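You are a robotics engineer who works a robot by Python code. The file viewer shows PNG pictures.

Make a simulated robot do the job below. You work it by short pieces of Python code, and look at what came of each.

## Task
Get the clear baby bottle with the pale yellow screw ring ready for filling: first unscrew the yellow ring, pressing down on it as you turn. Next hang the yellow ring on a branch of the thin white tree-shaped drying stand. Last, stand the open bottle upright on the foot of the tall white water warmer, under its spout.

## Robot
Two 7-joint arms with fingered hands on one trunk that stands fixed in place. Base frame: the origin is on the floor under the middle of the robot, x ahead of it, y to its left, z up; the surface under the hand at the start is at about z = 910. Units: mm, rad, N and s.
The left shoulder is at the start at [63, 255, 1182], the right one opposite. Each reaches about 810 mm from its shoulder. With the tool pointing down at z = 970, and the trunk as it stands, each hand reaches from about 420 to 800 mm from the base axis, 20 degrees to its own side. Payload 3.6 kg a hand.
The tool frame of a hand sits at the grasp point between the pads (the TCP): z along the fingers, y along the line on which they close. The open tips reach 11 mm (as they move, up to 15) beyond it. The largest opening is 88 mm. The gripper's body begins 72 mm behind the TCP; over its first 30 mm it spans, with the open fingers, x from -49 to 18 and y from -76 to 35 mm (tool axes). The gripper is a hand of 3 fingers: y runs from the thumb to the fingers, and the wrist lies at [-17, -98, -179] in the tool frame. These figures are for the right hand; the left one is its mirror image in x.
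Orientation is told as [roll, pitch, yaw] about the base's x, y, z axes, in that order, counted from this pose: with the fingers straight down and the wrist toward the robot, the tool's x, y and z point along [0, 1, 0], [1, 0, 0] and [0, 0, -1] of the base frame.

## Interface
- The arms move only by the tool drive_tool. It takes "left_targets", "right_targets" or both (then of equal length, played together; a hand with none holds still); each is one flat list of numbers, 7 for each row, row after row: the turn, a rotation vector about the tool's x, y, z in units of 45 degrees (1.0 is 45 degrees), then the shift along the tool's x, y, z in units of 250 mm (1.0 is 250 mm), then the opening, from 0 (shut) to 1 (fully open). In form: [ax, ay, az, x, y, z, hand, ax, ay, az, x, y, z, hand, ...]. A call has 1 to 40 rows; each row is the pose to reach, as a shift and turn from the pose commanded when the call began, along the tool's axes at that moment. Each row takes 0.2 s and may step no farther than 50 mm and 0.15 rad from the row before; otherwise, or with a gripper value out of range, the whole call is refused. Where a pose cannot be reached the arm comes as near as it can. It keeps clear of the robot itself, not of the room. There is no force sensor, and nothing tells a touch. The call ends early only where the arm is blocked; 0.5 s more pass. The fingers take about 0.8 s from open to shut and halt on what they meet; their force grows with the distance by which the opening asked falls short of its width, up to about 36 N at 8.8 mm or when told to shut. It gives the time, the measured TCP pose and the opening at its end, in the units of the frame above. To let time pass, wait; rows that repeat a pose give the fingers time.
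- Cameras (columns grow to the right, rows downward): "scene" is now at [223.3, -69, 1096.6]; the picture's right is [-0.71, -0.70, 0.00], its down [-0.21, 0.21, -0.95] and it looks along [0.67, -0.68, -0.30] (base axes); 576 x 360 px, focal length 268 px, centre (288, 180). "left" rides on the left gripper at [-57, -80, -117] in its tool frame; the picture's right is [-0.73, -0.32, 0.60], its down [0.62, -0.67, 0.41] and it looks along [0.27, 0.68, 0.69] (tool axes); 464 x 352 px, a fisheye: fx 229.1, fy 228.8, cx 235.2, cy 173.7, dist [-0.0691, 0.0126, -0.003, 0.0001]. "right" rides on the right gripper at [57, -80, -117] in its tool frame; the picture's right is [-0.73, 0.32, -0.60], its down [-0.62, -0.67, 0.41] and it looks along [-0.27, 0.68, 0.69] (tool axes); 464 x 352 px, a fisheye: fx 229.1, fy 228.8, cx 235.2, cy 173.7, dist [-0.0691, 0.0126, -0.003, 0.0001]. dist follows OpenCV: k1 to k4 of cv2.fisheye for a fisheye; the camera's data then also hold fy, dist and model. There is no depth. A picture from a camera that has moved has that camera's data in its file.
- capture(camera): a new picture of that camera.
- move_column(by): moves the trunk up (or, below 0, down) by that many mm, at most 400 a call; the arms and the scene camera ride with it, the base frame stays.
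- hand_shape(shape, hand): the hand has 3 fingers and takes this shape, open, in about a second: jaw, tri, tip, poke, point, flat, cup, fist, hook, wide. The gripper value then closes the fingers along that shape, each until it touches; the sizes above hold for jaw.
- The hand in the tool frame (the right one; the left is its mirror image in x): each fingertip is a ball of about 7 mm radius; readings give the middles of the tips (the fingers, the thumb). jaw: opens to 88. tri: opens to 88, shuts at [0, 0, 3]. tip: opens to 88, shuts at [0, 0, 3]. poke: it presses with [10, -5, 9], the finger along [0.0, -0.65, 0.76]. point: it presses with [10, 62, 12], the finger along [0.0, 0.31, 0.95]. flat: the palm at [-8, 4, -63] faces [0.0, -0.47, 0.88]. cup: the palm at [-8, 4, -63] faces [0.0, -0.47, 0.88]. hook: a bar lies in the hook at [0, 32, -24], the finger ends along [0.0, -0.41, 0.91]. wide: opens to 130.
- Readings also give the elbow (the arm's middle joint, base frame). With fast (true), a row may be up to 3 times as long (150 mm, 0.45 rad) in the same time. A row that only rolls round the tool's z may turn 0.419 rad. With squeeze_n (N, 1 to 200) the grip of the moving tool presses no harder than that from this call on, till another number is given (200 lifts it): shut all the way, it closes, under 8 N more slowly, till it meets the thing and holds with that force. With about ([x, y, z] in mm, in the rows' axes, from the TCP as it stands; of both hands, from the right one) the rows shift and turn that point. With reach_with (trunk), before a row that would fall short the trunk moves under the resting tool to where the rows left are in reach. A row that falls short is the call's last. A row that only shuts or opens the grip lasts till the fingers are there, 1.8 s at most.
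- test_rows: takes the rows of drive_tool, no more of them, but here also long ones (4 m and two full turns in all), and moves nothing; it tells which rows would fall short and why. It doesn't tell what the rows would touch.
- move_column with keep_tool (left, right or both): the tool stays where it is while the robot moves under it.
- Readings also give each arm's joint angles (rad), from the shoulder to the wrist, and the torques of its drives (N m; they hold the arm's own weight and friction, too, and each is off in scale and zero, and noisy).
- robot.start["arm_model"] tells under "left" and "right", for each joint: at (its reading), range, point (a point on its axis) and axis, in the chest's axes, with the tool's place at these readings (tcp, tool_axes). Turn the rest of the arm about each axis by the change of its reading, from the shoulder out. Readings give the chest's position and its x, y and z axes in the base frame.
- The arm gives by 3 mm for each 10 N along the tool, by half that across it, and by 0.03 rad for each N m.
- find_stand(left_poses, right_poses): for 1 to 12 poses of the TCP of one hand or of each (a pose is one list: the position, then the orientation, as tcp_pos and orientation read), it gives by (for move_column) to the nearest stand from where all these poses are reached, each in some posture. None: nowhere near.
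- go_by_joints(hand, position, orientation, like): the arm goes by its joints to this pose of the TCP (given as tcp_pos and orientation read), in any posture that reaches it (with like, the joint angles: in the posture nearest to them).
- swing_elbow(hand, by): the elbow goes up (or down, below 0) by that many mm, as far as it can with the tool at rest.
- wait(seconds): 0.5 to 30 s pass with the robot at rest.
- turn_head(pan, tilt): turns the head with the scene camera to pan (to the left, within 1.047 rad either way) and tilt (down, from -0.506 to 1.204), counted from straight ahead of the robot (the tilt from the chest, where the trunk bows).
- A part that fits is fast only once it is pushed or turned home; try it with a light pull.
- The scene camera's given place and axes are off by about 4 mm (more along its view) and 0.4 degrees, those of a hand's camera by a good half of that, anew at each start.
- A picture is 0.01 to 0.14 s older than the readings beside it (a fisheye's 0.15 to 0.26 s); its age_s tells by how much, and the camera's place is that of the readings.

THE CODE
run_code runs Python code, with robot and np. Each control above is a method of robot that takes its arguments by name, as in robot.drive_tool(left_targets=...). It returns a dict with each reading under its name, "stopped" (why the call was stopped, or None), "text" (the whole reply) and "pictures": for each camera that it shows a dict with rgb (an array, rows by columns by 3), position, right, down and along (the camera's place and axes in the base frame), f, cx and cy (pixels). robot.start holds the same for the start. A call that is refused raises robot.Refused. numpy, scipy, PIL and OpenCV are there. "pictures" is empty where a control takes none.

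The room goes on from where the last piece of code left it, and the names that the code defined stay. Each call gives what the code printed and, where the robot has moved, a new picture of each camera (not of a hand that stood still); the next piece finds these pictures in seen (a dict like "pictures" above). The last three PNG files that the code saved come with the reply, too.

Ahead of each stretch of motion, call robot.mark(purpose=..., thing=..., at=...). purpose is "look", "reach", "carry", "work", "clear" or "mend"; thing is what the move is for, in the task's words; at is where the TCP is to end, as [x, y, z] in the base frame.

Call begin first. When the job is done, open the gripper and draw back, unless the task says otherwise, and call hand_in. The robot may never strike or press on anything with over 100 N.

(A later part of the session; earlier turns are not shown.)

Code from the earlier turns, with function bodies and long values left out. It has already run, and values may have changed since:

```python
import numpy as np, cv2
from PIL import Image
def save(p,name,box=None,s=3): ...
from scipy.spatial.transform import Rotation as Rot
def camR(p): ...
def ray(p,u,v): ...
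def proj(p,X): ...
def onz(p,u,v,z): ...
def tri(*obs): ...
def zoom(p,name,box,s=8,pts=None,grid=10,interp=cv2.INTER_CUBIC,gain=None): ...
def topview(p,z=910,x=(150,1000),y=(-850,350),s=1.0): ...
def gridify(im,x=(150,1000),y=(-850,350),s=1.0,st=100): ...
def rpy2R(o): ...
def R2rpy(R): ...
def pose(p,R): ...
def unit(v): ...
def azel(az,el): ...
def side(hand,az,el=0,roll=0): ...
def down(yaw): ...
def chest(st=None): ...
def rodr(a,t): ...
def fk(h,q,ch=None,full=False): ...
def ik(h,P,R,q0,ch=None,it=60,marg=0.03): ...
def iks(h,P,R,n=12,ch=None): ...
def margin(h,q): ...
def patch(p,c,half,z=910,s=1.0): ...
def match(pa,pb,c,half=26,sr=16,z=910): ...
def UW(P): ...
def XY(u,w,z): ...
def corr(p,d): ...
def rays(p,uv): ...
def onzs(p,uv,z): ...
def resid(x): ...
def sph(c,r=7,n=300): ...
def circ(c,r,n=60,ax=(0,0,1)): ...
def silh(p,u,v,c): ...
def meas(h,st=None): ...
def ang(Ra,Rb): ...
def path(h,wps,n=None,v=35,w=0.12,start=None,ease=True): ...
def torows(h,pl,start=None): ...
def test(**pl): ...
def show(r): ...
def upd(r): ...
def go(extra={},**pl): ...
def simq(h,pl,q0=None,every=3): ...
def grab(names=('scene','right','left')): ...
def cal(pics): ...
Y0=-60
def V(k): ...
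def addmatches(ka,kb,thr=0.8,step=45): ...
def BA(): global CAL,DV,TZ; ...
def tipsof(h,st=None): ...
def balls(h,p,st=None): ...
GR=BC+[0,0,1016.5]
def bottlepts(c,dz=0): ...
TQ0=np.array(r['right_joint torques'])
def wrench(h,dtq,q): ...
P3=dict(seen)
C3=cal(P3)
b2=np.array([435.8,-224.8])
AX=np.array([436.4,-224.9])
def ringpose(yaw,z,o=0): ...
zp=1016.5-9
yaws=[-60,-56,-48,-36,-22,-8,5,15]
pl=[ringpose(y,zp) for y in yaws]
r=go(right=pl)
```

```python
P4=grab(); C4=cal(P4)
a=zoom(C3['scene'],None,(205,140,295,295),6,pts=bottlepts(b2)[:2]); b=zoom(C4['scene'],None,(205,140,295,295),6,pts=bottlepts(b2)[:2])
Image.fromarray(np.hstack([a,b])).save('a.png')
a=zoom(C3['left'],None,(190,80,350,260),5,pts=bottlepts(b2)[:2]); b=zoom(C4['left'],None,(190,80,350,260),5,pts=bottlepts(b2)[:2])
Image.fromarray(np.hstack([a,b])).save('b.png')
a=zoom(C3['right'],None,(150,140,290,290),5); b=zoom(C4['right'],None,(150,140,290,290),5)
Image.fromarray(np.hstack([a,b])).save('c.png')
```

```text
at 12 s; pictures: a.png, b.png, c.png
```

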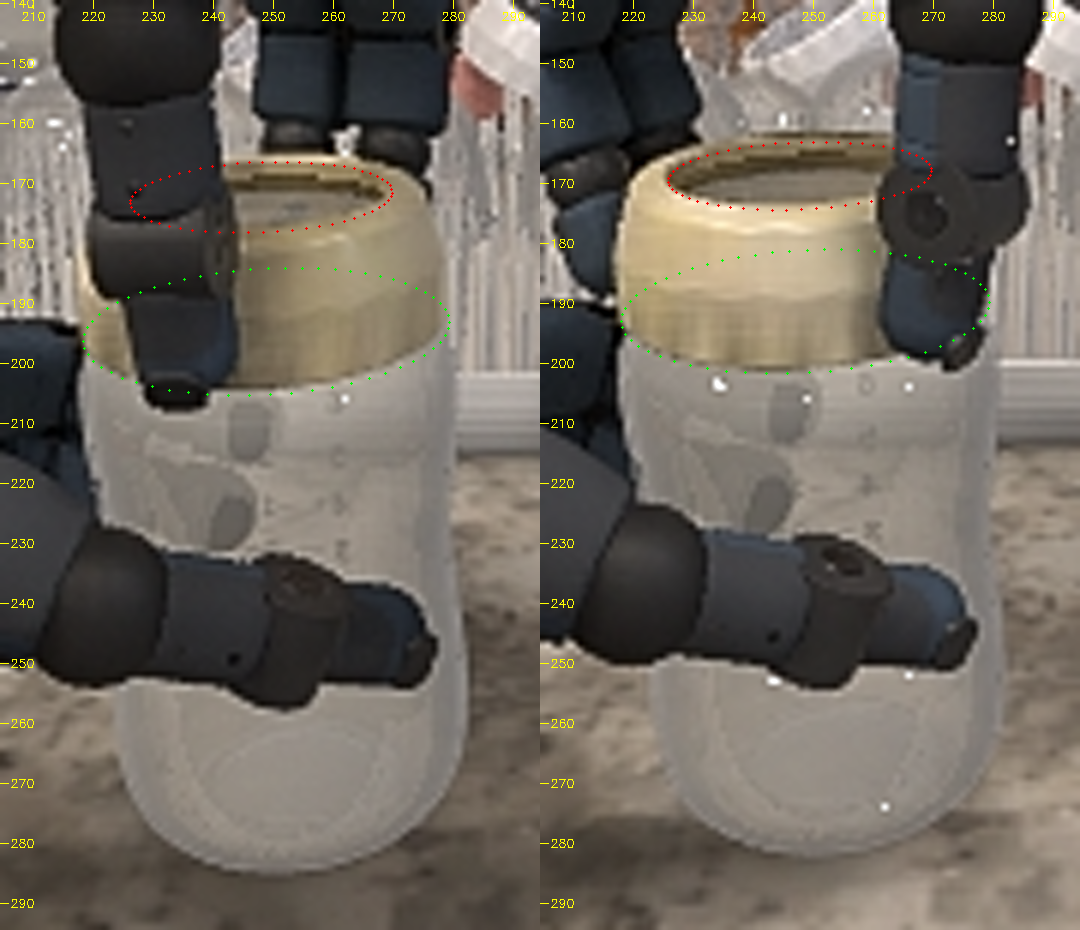

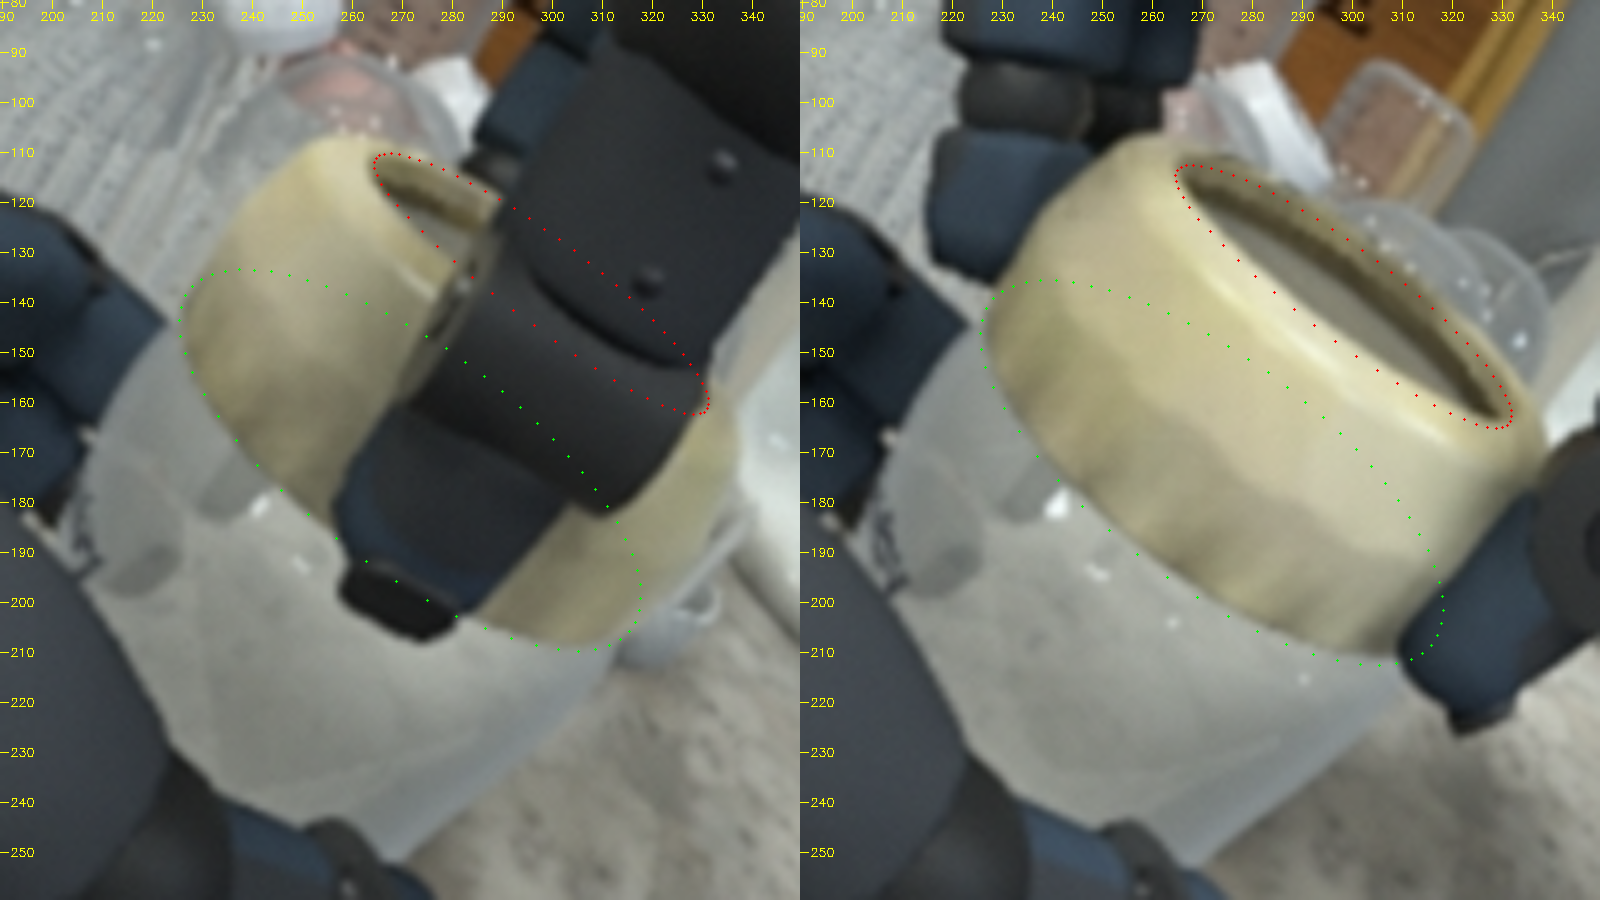

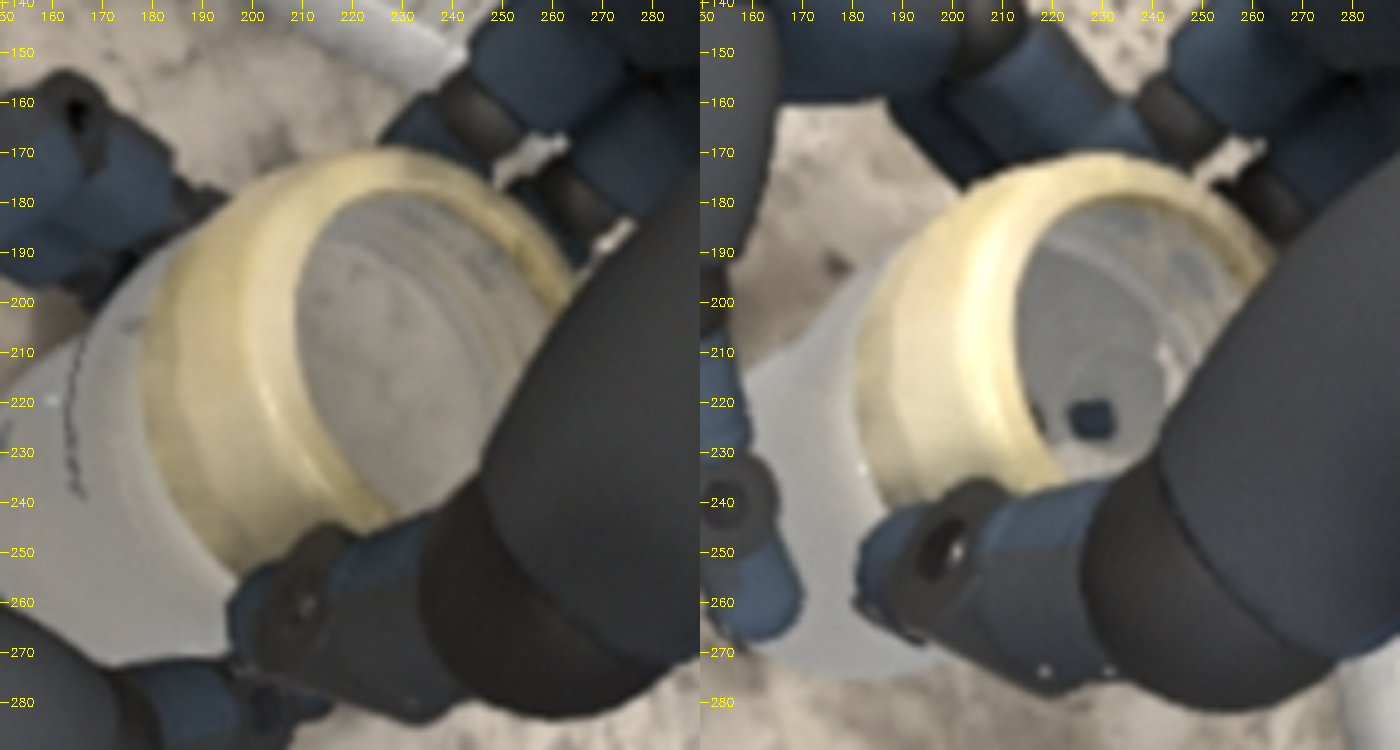

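```python
yaws=[21,33,48,64,80,96,112,128,143,156,165,170]
pl=[ringpose(y,zp+1.0*(y-15)/155) for y in yaws]
test(right=pl)
robot.mark(purpose='work',thing='yellow ring: unscrew it, pressing down',at=[float(a) for a in pl[-1][0]])
r=go(right=pl)
print(r['left_fingertips'],r['right_fingertips'])
P5=grab(); C5=cal(P5)
a=zoom(C4['scene'],None,(205,140,295,295),6,pts=bottlepts(b2)[:2]); b=zoom(C5['scene'],None,(205,140,295,295),6,pts=bottlepts(b2)[:2])
Image.fromarray(np.hstack([a,b])).save('a.png')
a=zoom(C4['left'],None,(190,80,350,260),5,pts=bottlepts(b2)[:2]); b=zoom(C5['left'],None,(190,80,350,260),5,pts=bottlepts(b2)[:2])
Image.fromarray(np.hstack([a,b])).save('b.png')
```

```text
every row is in reach
right fingertips at the last pose, as now bent (base frame): [[402.0, -228.0, 1005.0], [405.0, -208.0, 1005.0], [466.0, -239.0, 1006.0]]
left [ 437.5 -225.6  961.2] err [-0.1 -0.1 -0.8] [-0.1  0.2  0. ] open 55.6 
   q [0.864, 0.021, -1.162, 1.553, 0.648, -0.524, 1.421] elb [284.8, 233.6, 960.0] 
   tq [14.74, -5.58, 0.45, 2.72, 0.34, 0.19, -0.13]
right [ 433.8 -224.1 1015.4] err [-1.3  0.6  6.9] [-0.1 -0.3 -0.3] open 42.3 
   q [-1.119, 2.519, 1.112, 1.56, 2.391, -1.681, -2.159] elb [319.5, -414.7, 1256.7] 
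   tq [6.89, 3.33, 2.48, -1.12, 0.12, 1.47, -0.64]
t 14.9 stopped None chest [46.4, -1.1, 1181.7]
[[-10.9, 33.8, 3.2], [10.1, 34.2, 2.3], [-0.1, -38.2, 2.9]] [[9.7, 31.0, 3.3], [-10.0, 31.5, 3.3], [9.5, -34.6, 1.6]]
at 15 s; pictures: scene, right, a.png, b.png
```

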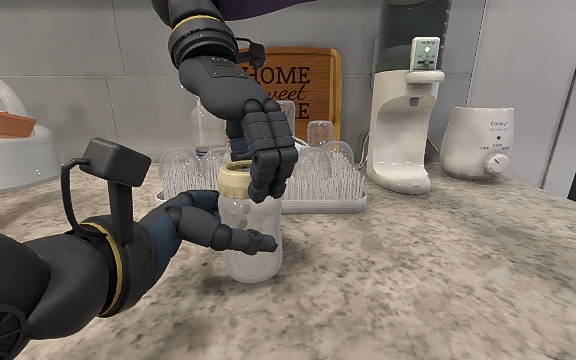

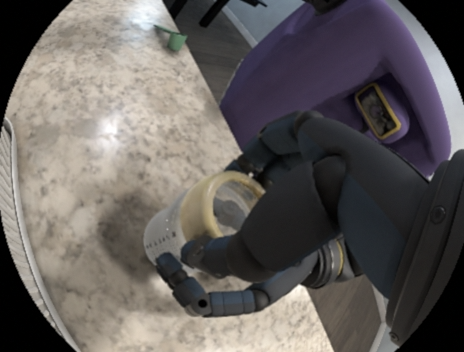

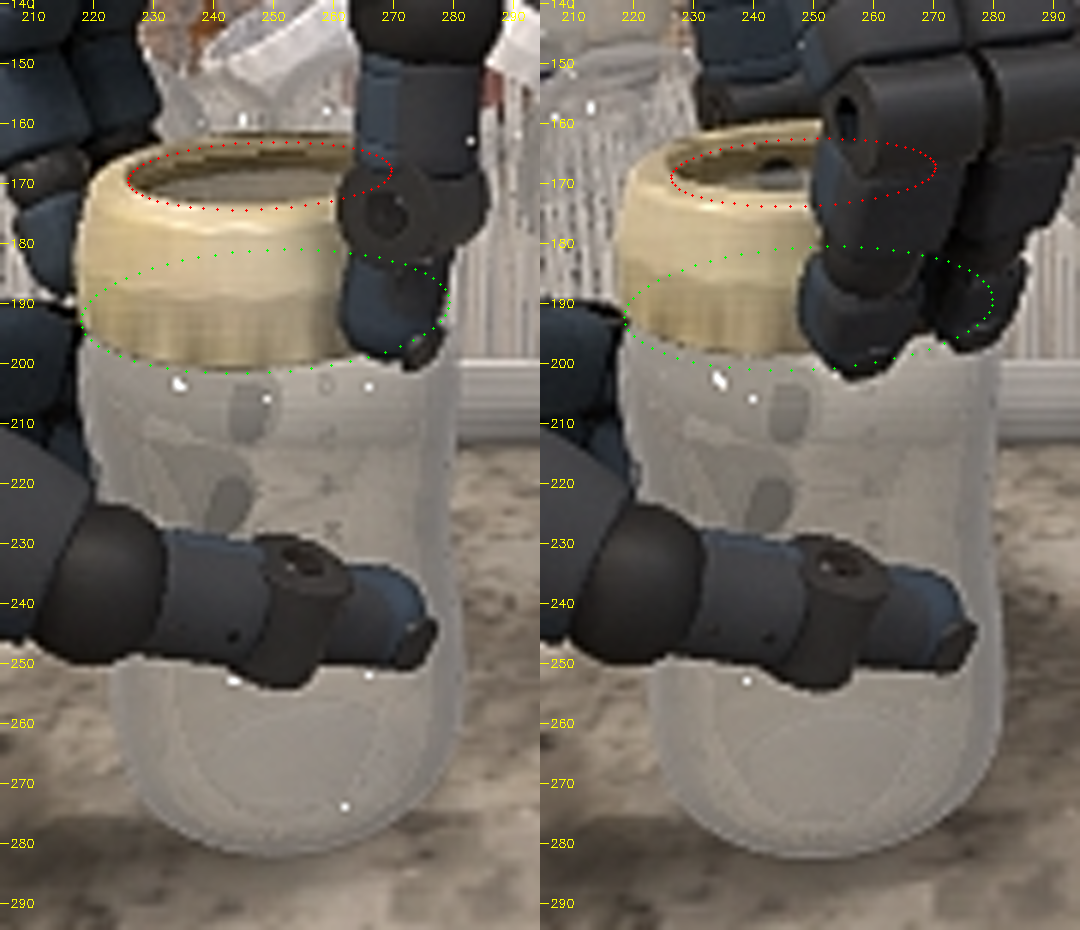

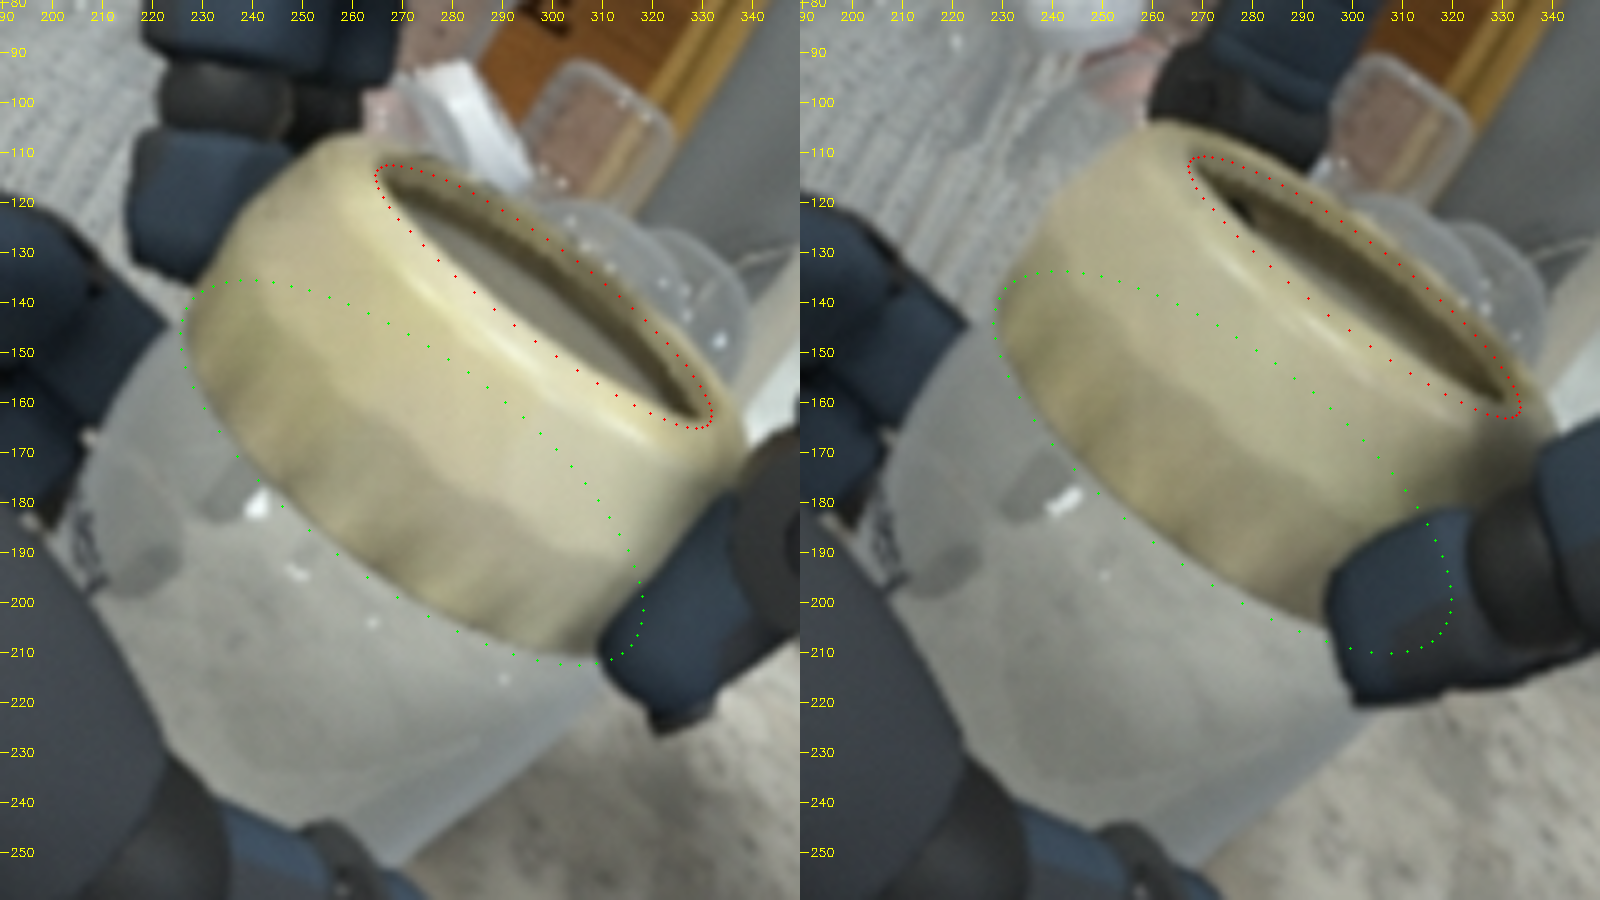

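```python
pl=[ringpose(170,1016),ringpose(170,1024)]
robot.mark(purpose='work',thing='yellow ring: light pull to see whether it is free',at=[float(a) for a in pl[-1][0]])
r=go(right=pl)
print(r['left_fingertips'],r['right_fingertips'])
P6=grab(); C6=cal(P6)
a=zoom(C5['scene'],None,(205,140,295,295),6,pts=bottlepts(b2)[:2]); b=zoom(C6['scene'],None,(205,140,295,295),6,pts=bottlepts(b2)[:2])
Image.fromarray(np.hstack([a,b])).save('a.png')
a=zoom(C5['left'],None,(190,80,350,260),5,pts=bottlepts(b2)[:2]); b=zoom(C6['left'],None,(190,80,350,260),5,pts=bottlepts(b2)[:2])
Image.fromarray(np.hstack([a,b])).save('b.png')
```

```text
left [ 436.7 -226.   966.1] err [-0.9 -0.5  4.1] [-0.5  0.  -0. ] open 55.3 
   q [0.864, 0.019, -1.161, 1.56, 0.644, -0.525, 1.422] elb [284.8, 233.6, 960.0] 
   tq [12.29, -2.9, -0.22, 1.44, -0.14, -0.56, -0.21]
right [ 434.3 -226.2 1021. ] err [-0.8 -1.5 -3. ] [-0.2  0.  -0.1] open 42.0 
   q [-1.108, 2.522, 1.114, 1.559, 2.4, -1.696, -2.159] elb [320.3, -417.6, 1261.7] 
   tq [15.81, 2.6, 7.29, -2.67, 1.38, -0.4, -0.24]
t 15.8 stopped None chest [46.5, -0.6, 1181.3]
[[-10.9, 33.8, 3.2], [10.1, 34.2, 2.3], [-1.6, -38.8, 2.9]] [[9.7, 31.0, 3.3], [-10.0, 31.5, 3.3], [9.3, -34.4, 2.3]]
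at 16 s; pictures: scene, right, left, a.png, b.png
```

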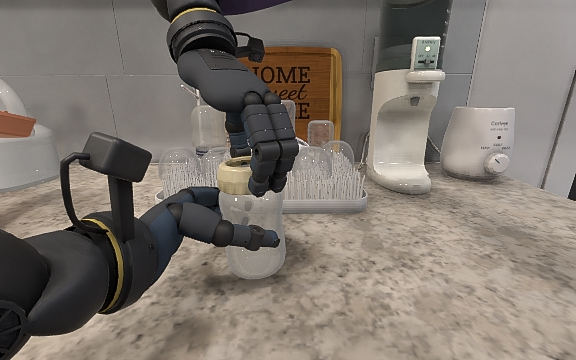

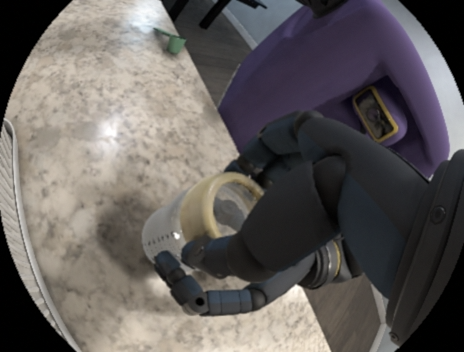

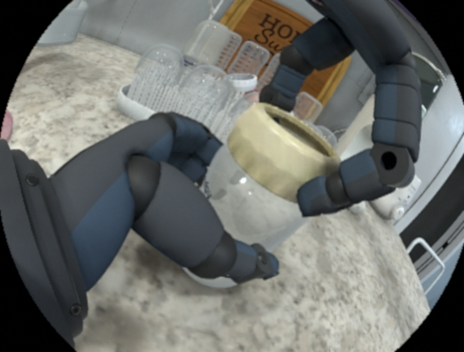

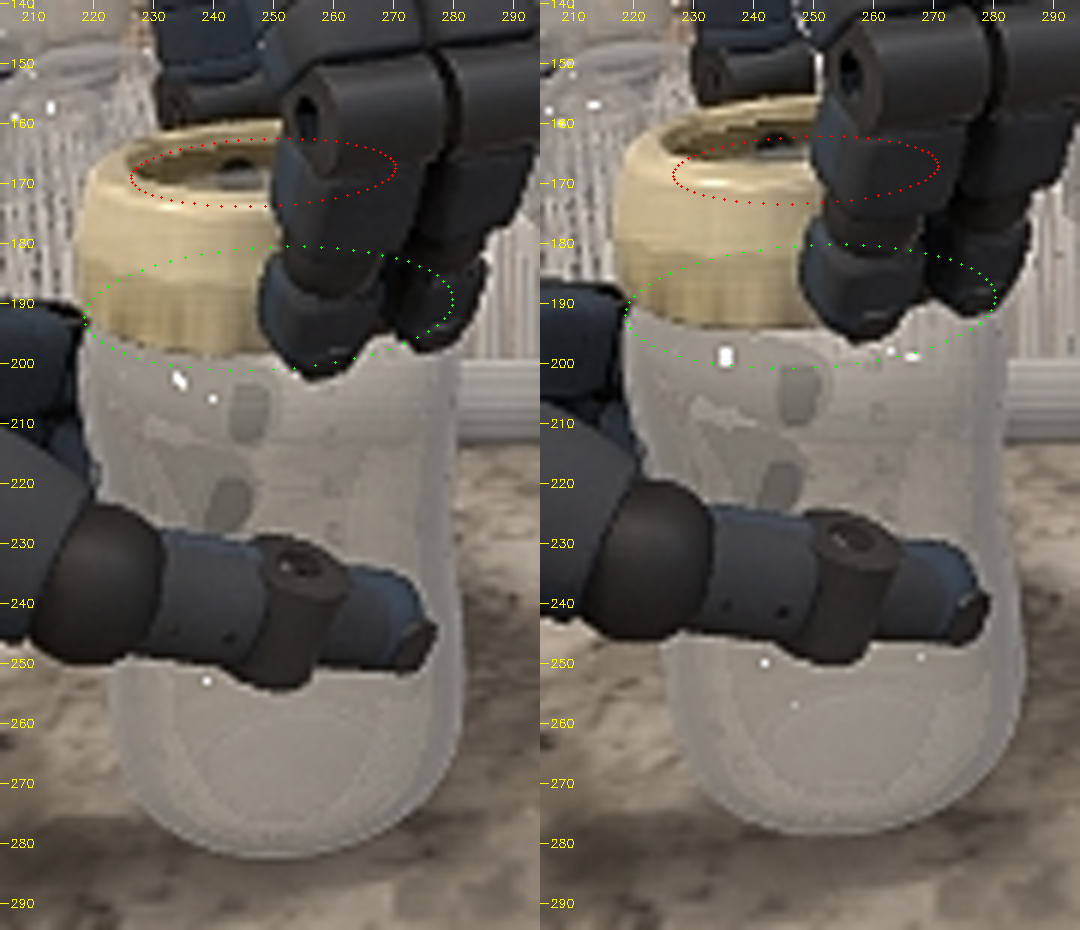

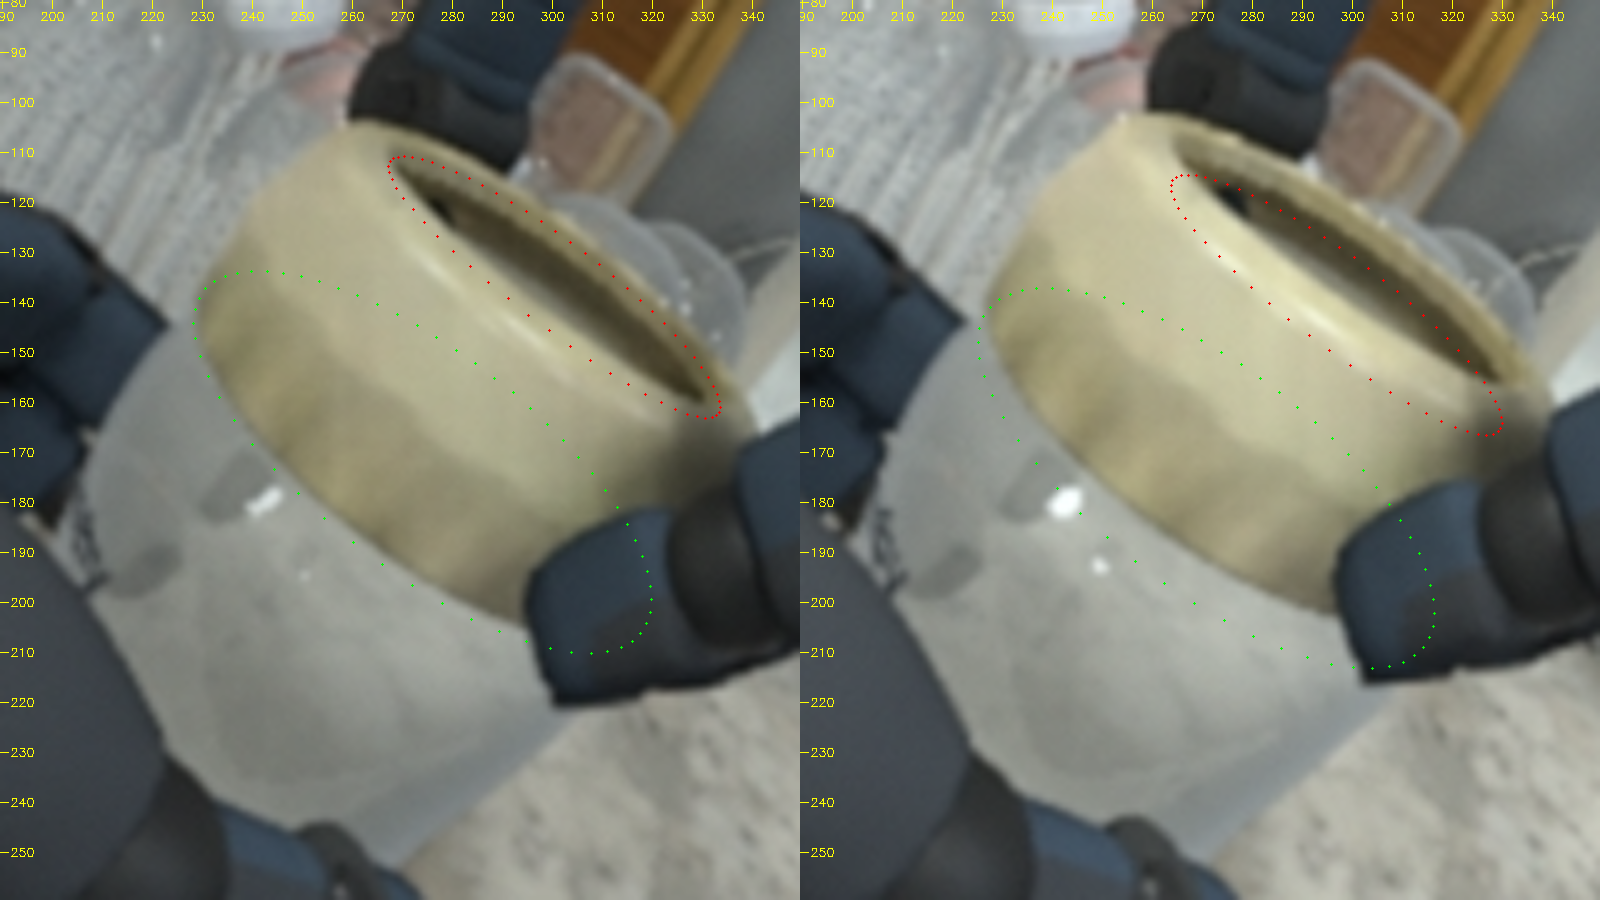

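```python
robot.mark(purpose='work',thing='yellow ring: wind back for the next stroke',at=[float(a) for a in ringpose(-60,1018.5)[0]])
def windback(y1,zgrip,zneutral,y0=-60):
    pl=[ringpose(y1,zneutral,0),ringpose(y1,zneutral,0.95)]
    n=14; s=np.array([0.3,0.65]+[1]*(n-4)+[0.65,0.3]); ys=y1+(y0-y1)*np.cumsum(s)/s.sum()
    zs=zgrip+10*np.minimum(1,np.sin(np.pi*np.arange(1,n+1)/n)*2.5)
    # lift steps mix with the roll, so keep these rows at a pure roll where they are fast
    return pl,ys
pl=[ringpose(170,1016.5,0),ringpose(170,1016.5,0.95),ringpose(163,1027,0.95)]
pl+=[ringpose(y,1027,0.95) for y in (148,128,106,84,62,40,18,-4,-24,-42,-53)]
pl+=[ringpose(-60,1018,0.95),ringpose(-60,1018,0)]
test(right=pl)
r=go(right=pl)
print(r['left_fingertips'],r['right_fingertips'])
```

```text
every row is in reach
right fingertips at the last pose, as now bent (base frame): [[460.0, -247.0, 1014.0], [443.0, -257.0, 1014.0], [427.0, -191.0, 1015.0]]
left [ 436.6 -226.9  961.2] err [-1.  -1.4 -0.8] [0.  0.1 0.1] open 55.6 
   q [0.864, 0.019, -1.164, 1.552, 0.648, -0.522, 1.419] elb [285.7, 233.0, 959.4] 
   tq [13.56, -3.99, 1.47, 2.86, -0.21, -0.1, -0.01]
right [ 435.9 -225.6 1017.2] err [-1.1  0.4 -0.8] [ 0.2 -0.1 -0.2] open 45.6 
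   q [-0.895, 2.56, 1.007, 2.201, 1.454, -1.655, 2.546] elb [303.5, -405.1, 1313.4] 
   tq [10.99, 1.74, 4.18, -2.6, -0.3, -0.49, -0.2]
t 22.9 stopped None chest [46.0, -0.4, 1181.7]
[[-10.9, 33.8, 3.2], [10.1, 34.2, 2.3], [-0.1, -37.8, 3.3]] [[10.2, 34.0, 4.1], [-9.6, 34.0, 3.6], [0.3, -34.6, 3.1]]
at 23 s; pictures: scene, right, left
```

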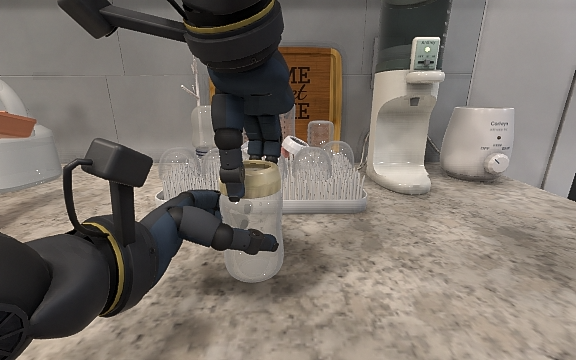

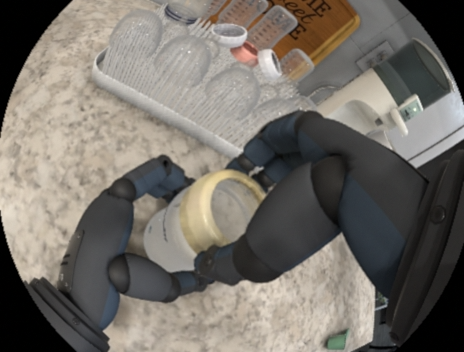

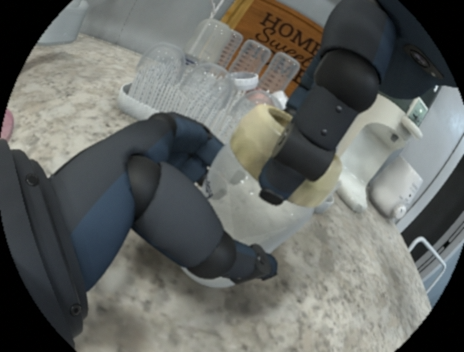

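```python
yaws=[-56,-47,-34,-18,-1,16,33,50,67,84,101,118,135,150,161,167,170]
pl=[ringpose(-60,1013.5),ringpose(-60,1009)]+[ringpose(y,1009+2.0*(y+60)/230) for y in yaws]
robot.mark(purpose='work',thing='yellow ring: unscrew it, pressing down',at=[float(a) for a in pl[-1][0]])
r=go(right=pl)
print(r['left_fingertips'],r['right_fingertips'])
P7=grab(); C7=cal(P7)
a=zoom(C5['scene'],None,(205,140,295,295),6,pts=bottlepts(b2)[:2]); b=zoom(C7['scene'],None,(205,140,295,295),6,pts=bottlepts(b2)[:2])
Image.fromarray(np.hstack([a,b])).save('a.png')
a=zoom(C5['left'],None,(190,80,350,260),5,pts=bottlepts(b2)[:2]); b=zoom(C7['left'],None,(190,80,350,260),5,pts=bottlepts(b2)[:2])
Image.fromarray(np.hstack([a,b])).save('b.png')
```

```text
left [ 437.7 -224.3  961.1] err [ 0.1  1.2 -0.9] [-0.   0.   0.1] open 55.6 
   q [0.864, 0.019, -1.159, 1.56, 0.641, -0.529, 1.422] elb [285.5, 235.2, 958.3] 
   tq [14.84, -5.37, 1.13, 3.18, 0.16, 0.2, 0.03]
right [ 433.4 -224.2 1017.6] err [-1.7  0.5  6.6] [ 0.  -0.2 -0.3] open 43.5 
   q [-1.115, 2.517, 1.122, 1.56, 2.395, -1.693, -2.154] elb [321.2, -413.7, 1257.9] 
   tq [6.81, 2.8, 2.17, -0.84, -0.52, 0.71, -0.35]
t 27.3 stopped None chest [45.8, -0.0, 1178.9]
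[[-9.5, 34.7, 4.5], [9.1, 33.7, 4.1], [-0.1, -37.8, 3.3]] [[9.7, 31.9, 3.3], [-10.2, 31.6, 2.6], [-0.4, -35.2, 3.5]]
at 27 s; pictures: scene, right, a.png, b.png
```

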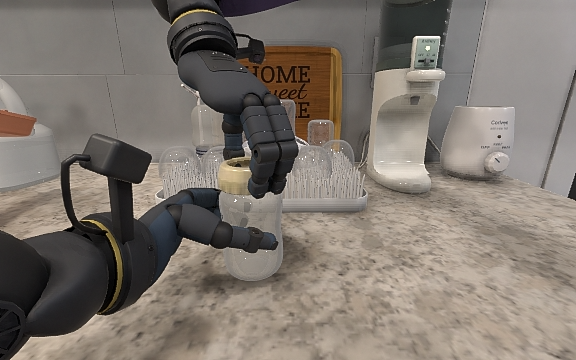

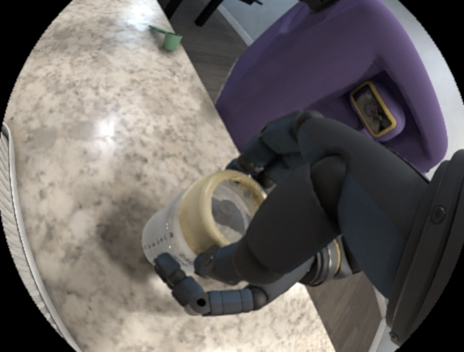

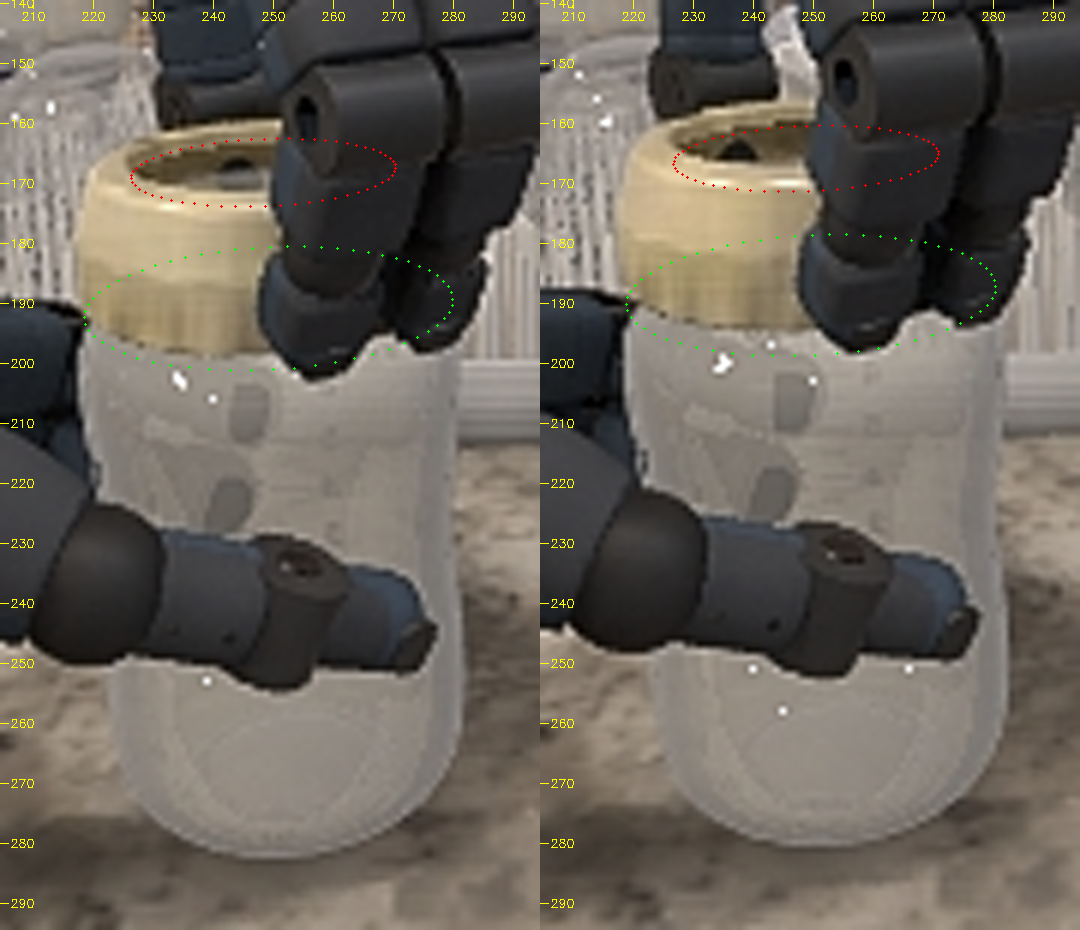

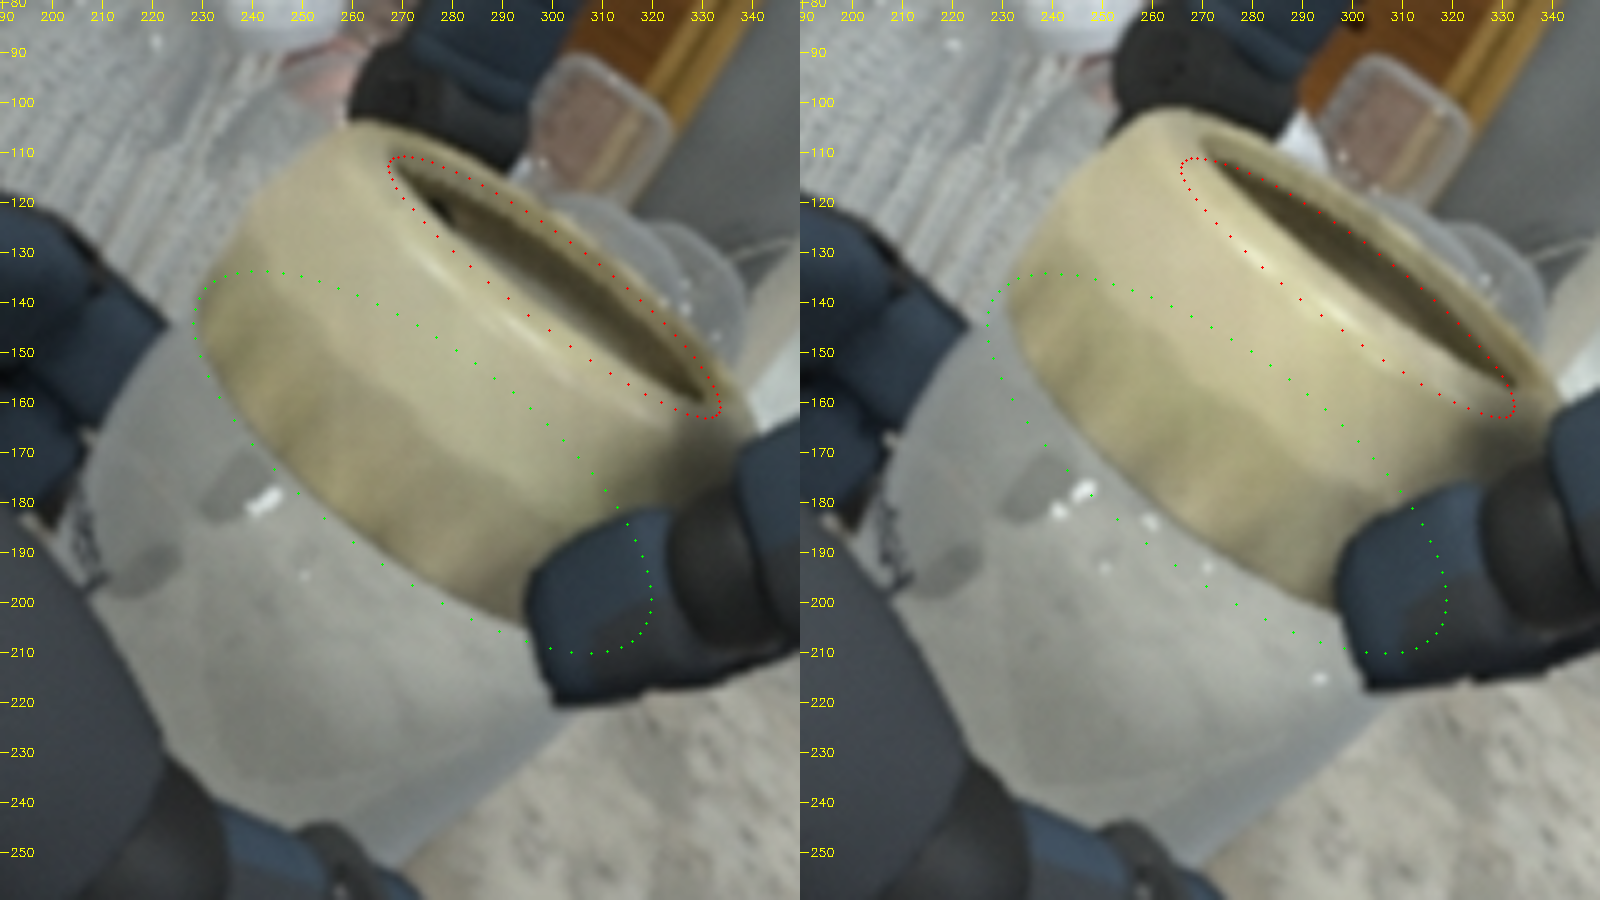

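```python
pl=[ringpose(170,1018),ringpose(170,1024)]
robot.mark(purpose='work',thing='yellow ring: light pull to see whether it is free',at=[float(a) for a in pl[-1][0]])
r=go(right=pl)
print(r['left_fingertips'],r['right_fingertips'])
P8=grab(); C8=cal(P8)
a=zoom(C7['left'],None,(190,80,350,260),5,pts=bottlepts(b2)[:2]); b=zoom(C8['left'],None,(190,80,350,260),5,pts=bottlepts(b2)[:2])
Image.fromarray(np.hstack([a,b])).save('b.png')
```

```text
left [ 437.3 -225.8  961.9] err [-0.3 -0.3 -0.1] [-0.1  0.   0. ] open 55.6 
   q [0.866, 0.019, -1.161, 1.562, 0.644, -0.531, 1.422] elb [285.5, 235.2, 958.3] 
   tq [15.71, -4.28, 1.46, 2.35, 0.11, 0.2, -0.04]
right [ 434.9 -224.3 1024.3] err [-0.2  0.4  0.3] [ 0.1  0.  -0.1] open 43.3 
   q [-1.103, 2.519, 1.126, 1.559, 2.405, -1.705, -2.152] elb [322.7, -414.7, 1259.7] 
   tq [13.54, 1.32, 5.28, -2.09, 0.53, -0.14, -0.13]
t 28.1 stopped None chest [46.7, -1.2, 1178.5]
[[-9.5, 34.7, 4.5], [9.1, 33.7, 4.1], [-0.1, -37.8, 3.3]] [[9.7, 31.9, 3.3], [-10.2, 31.6, 2.6], [-0.7, -34.8, 1.4]]
at 28 s; pictures: scene, right, b.png
```

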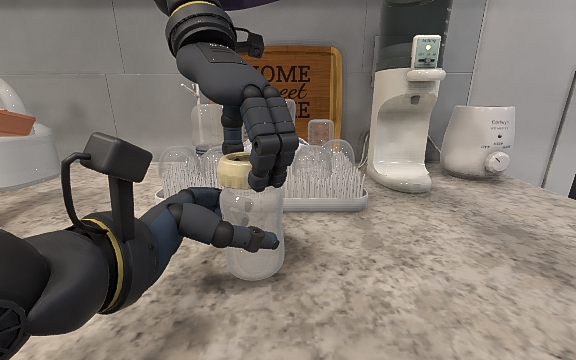

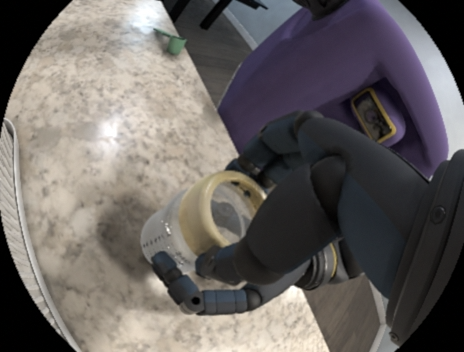

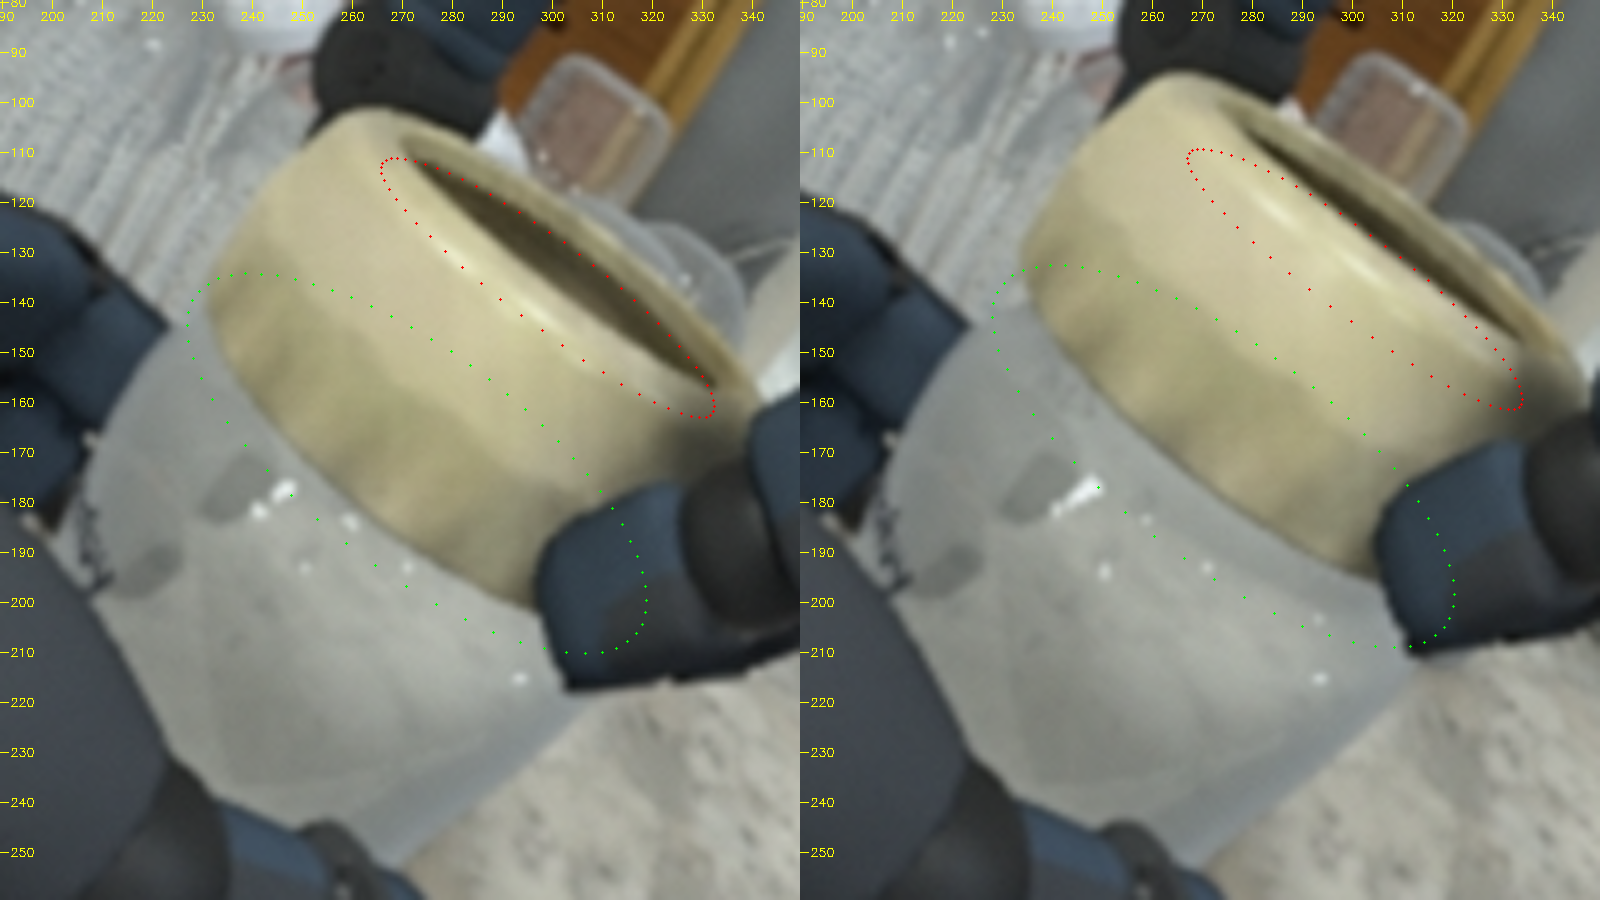

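```python
def yellow(p):
    im=np.asarray(p['rgb']).astype(float); return (im[...,0]-im[...,2])/(im.sum(2)+30)
def ringmodel(P,R,c=(0,-1.5,-13.0),tilt=(0,0),n=48):
    Rr=R@Rot.from_rotvec(np.radians([tilt[0],tilt[1],0])).as_matrix(); top=P+R@np.array(c); a=Rr[:,2]
    return [circ(top,21.7,n,a),circ(top+23.3*a,31,n,a),circ(top+11.3*a,31,n,a),circ(top+3*a,28,n,a)]
Pm,Rm=meas('right')
rm=ringmodel(Pm,Rm)
a=zoom(C8['left'],None,(210,80,360,230),6,pts=rm); b=zoom(C8['right'],None,(150,140,300,290),6,pts=rm)
Image.fromarray(np.hstack([a,b])).save('a.png')
def cyl(u,w,r,z0,z1,rr=10):
    c=XY(u,w,0); return np.vstack([circ(c+[0,0,z1],r-rr,40),circ(c+[0,0,z1-rr],r,60),circ(c+[0,0,z0],r,60)])
def seg(a,b,n=20): return np.linspace(a,b,n)
TIP=XY(-316.8,763.6,1114.6); ROOT=XY(-314,842,1090.6); TOP=XY(-313.2,845,1187)
G=[cyl(-280,782,33,1000,1074),cyl(-262,862,28,1000,1076,6),seg(TIP,ROOT),seg(ROOT,TOP)]
vs=[(V('scene0'),(170,40,250,170)),(V('right0'),(195,20,285,115)),(V('left0'),(315,0,395,90)),(V('left1'),(195,0,285,105)),(C4['right'],(360,100,440,170))]
ims=[zoom(p,None,bx,8,pts=G) for p,bx in vs]
def hcat(ims):
    H=max(i.shape[0] for i in ims); return np.hstack([np.pad(i,((0,H-i.shape[0]),(0,4),(0,0))) for i in ims])
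Image.fromarray(hcat(ims[:2])).save('b.png'); Image.fromarray(hcat(ims[2:])).save('c.png')
```

```text
at 28 s; pictures: a.png, b.png
```

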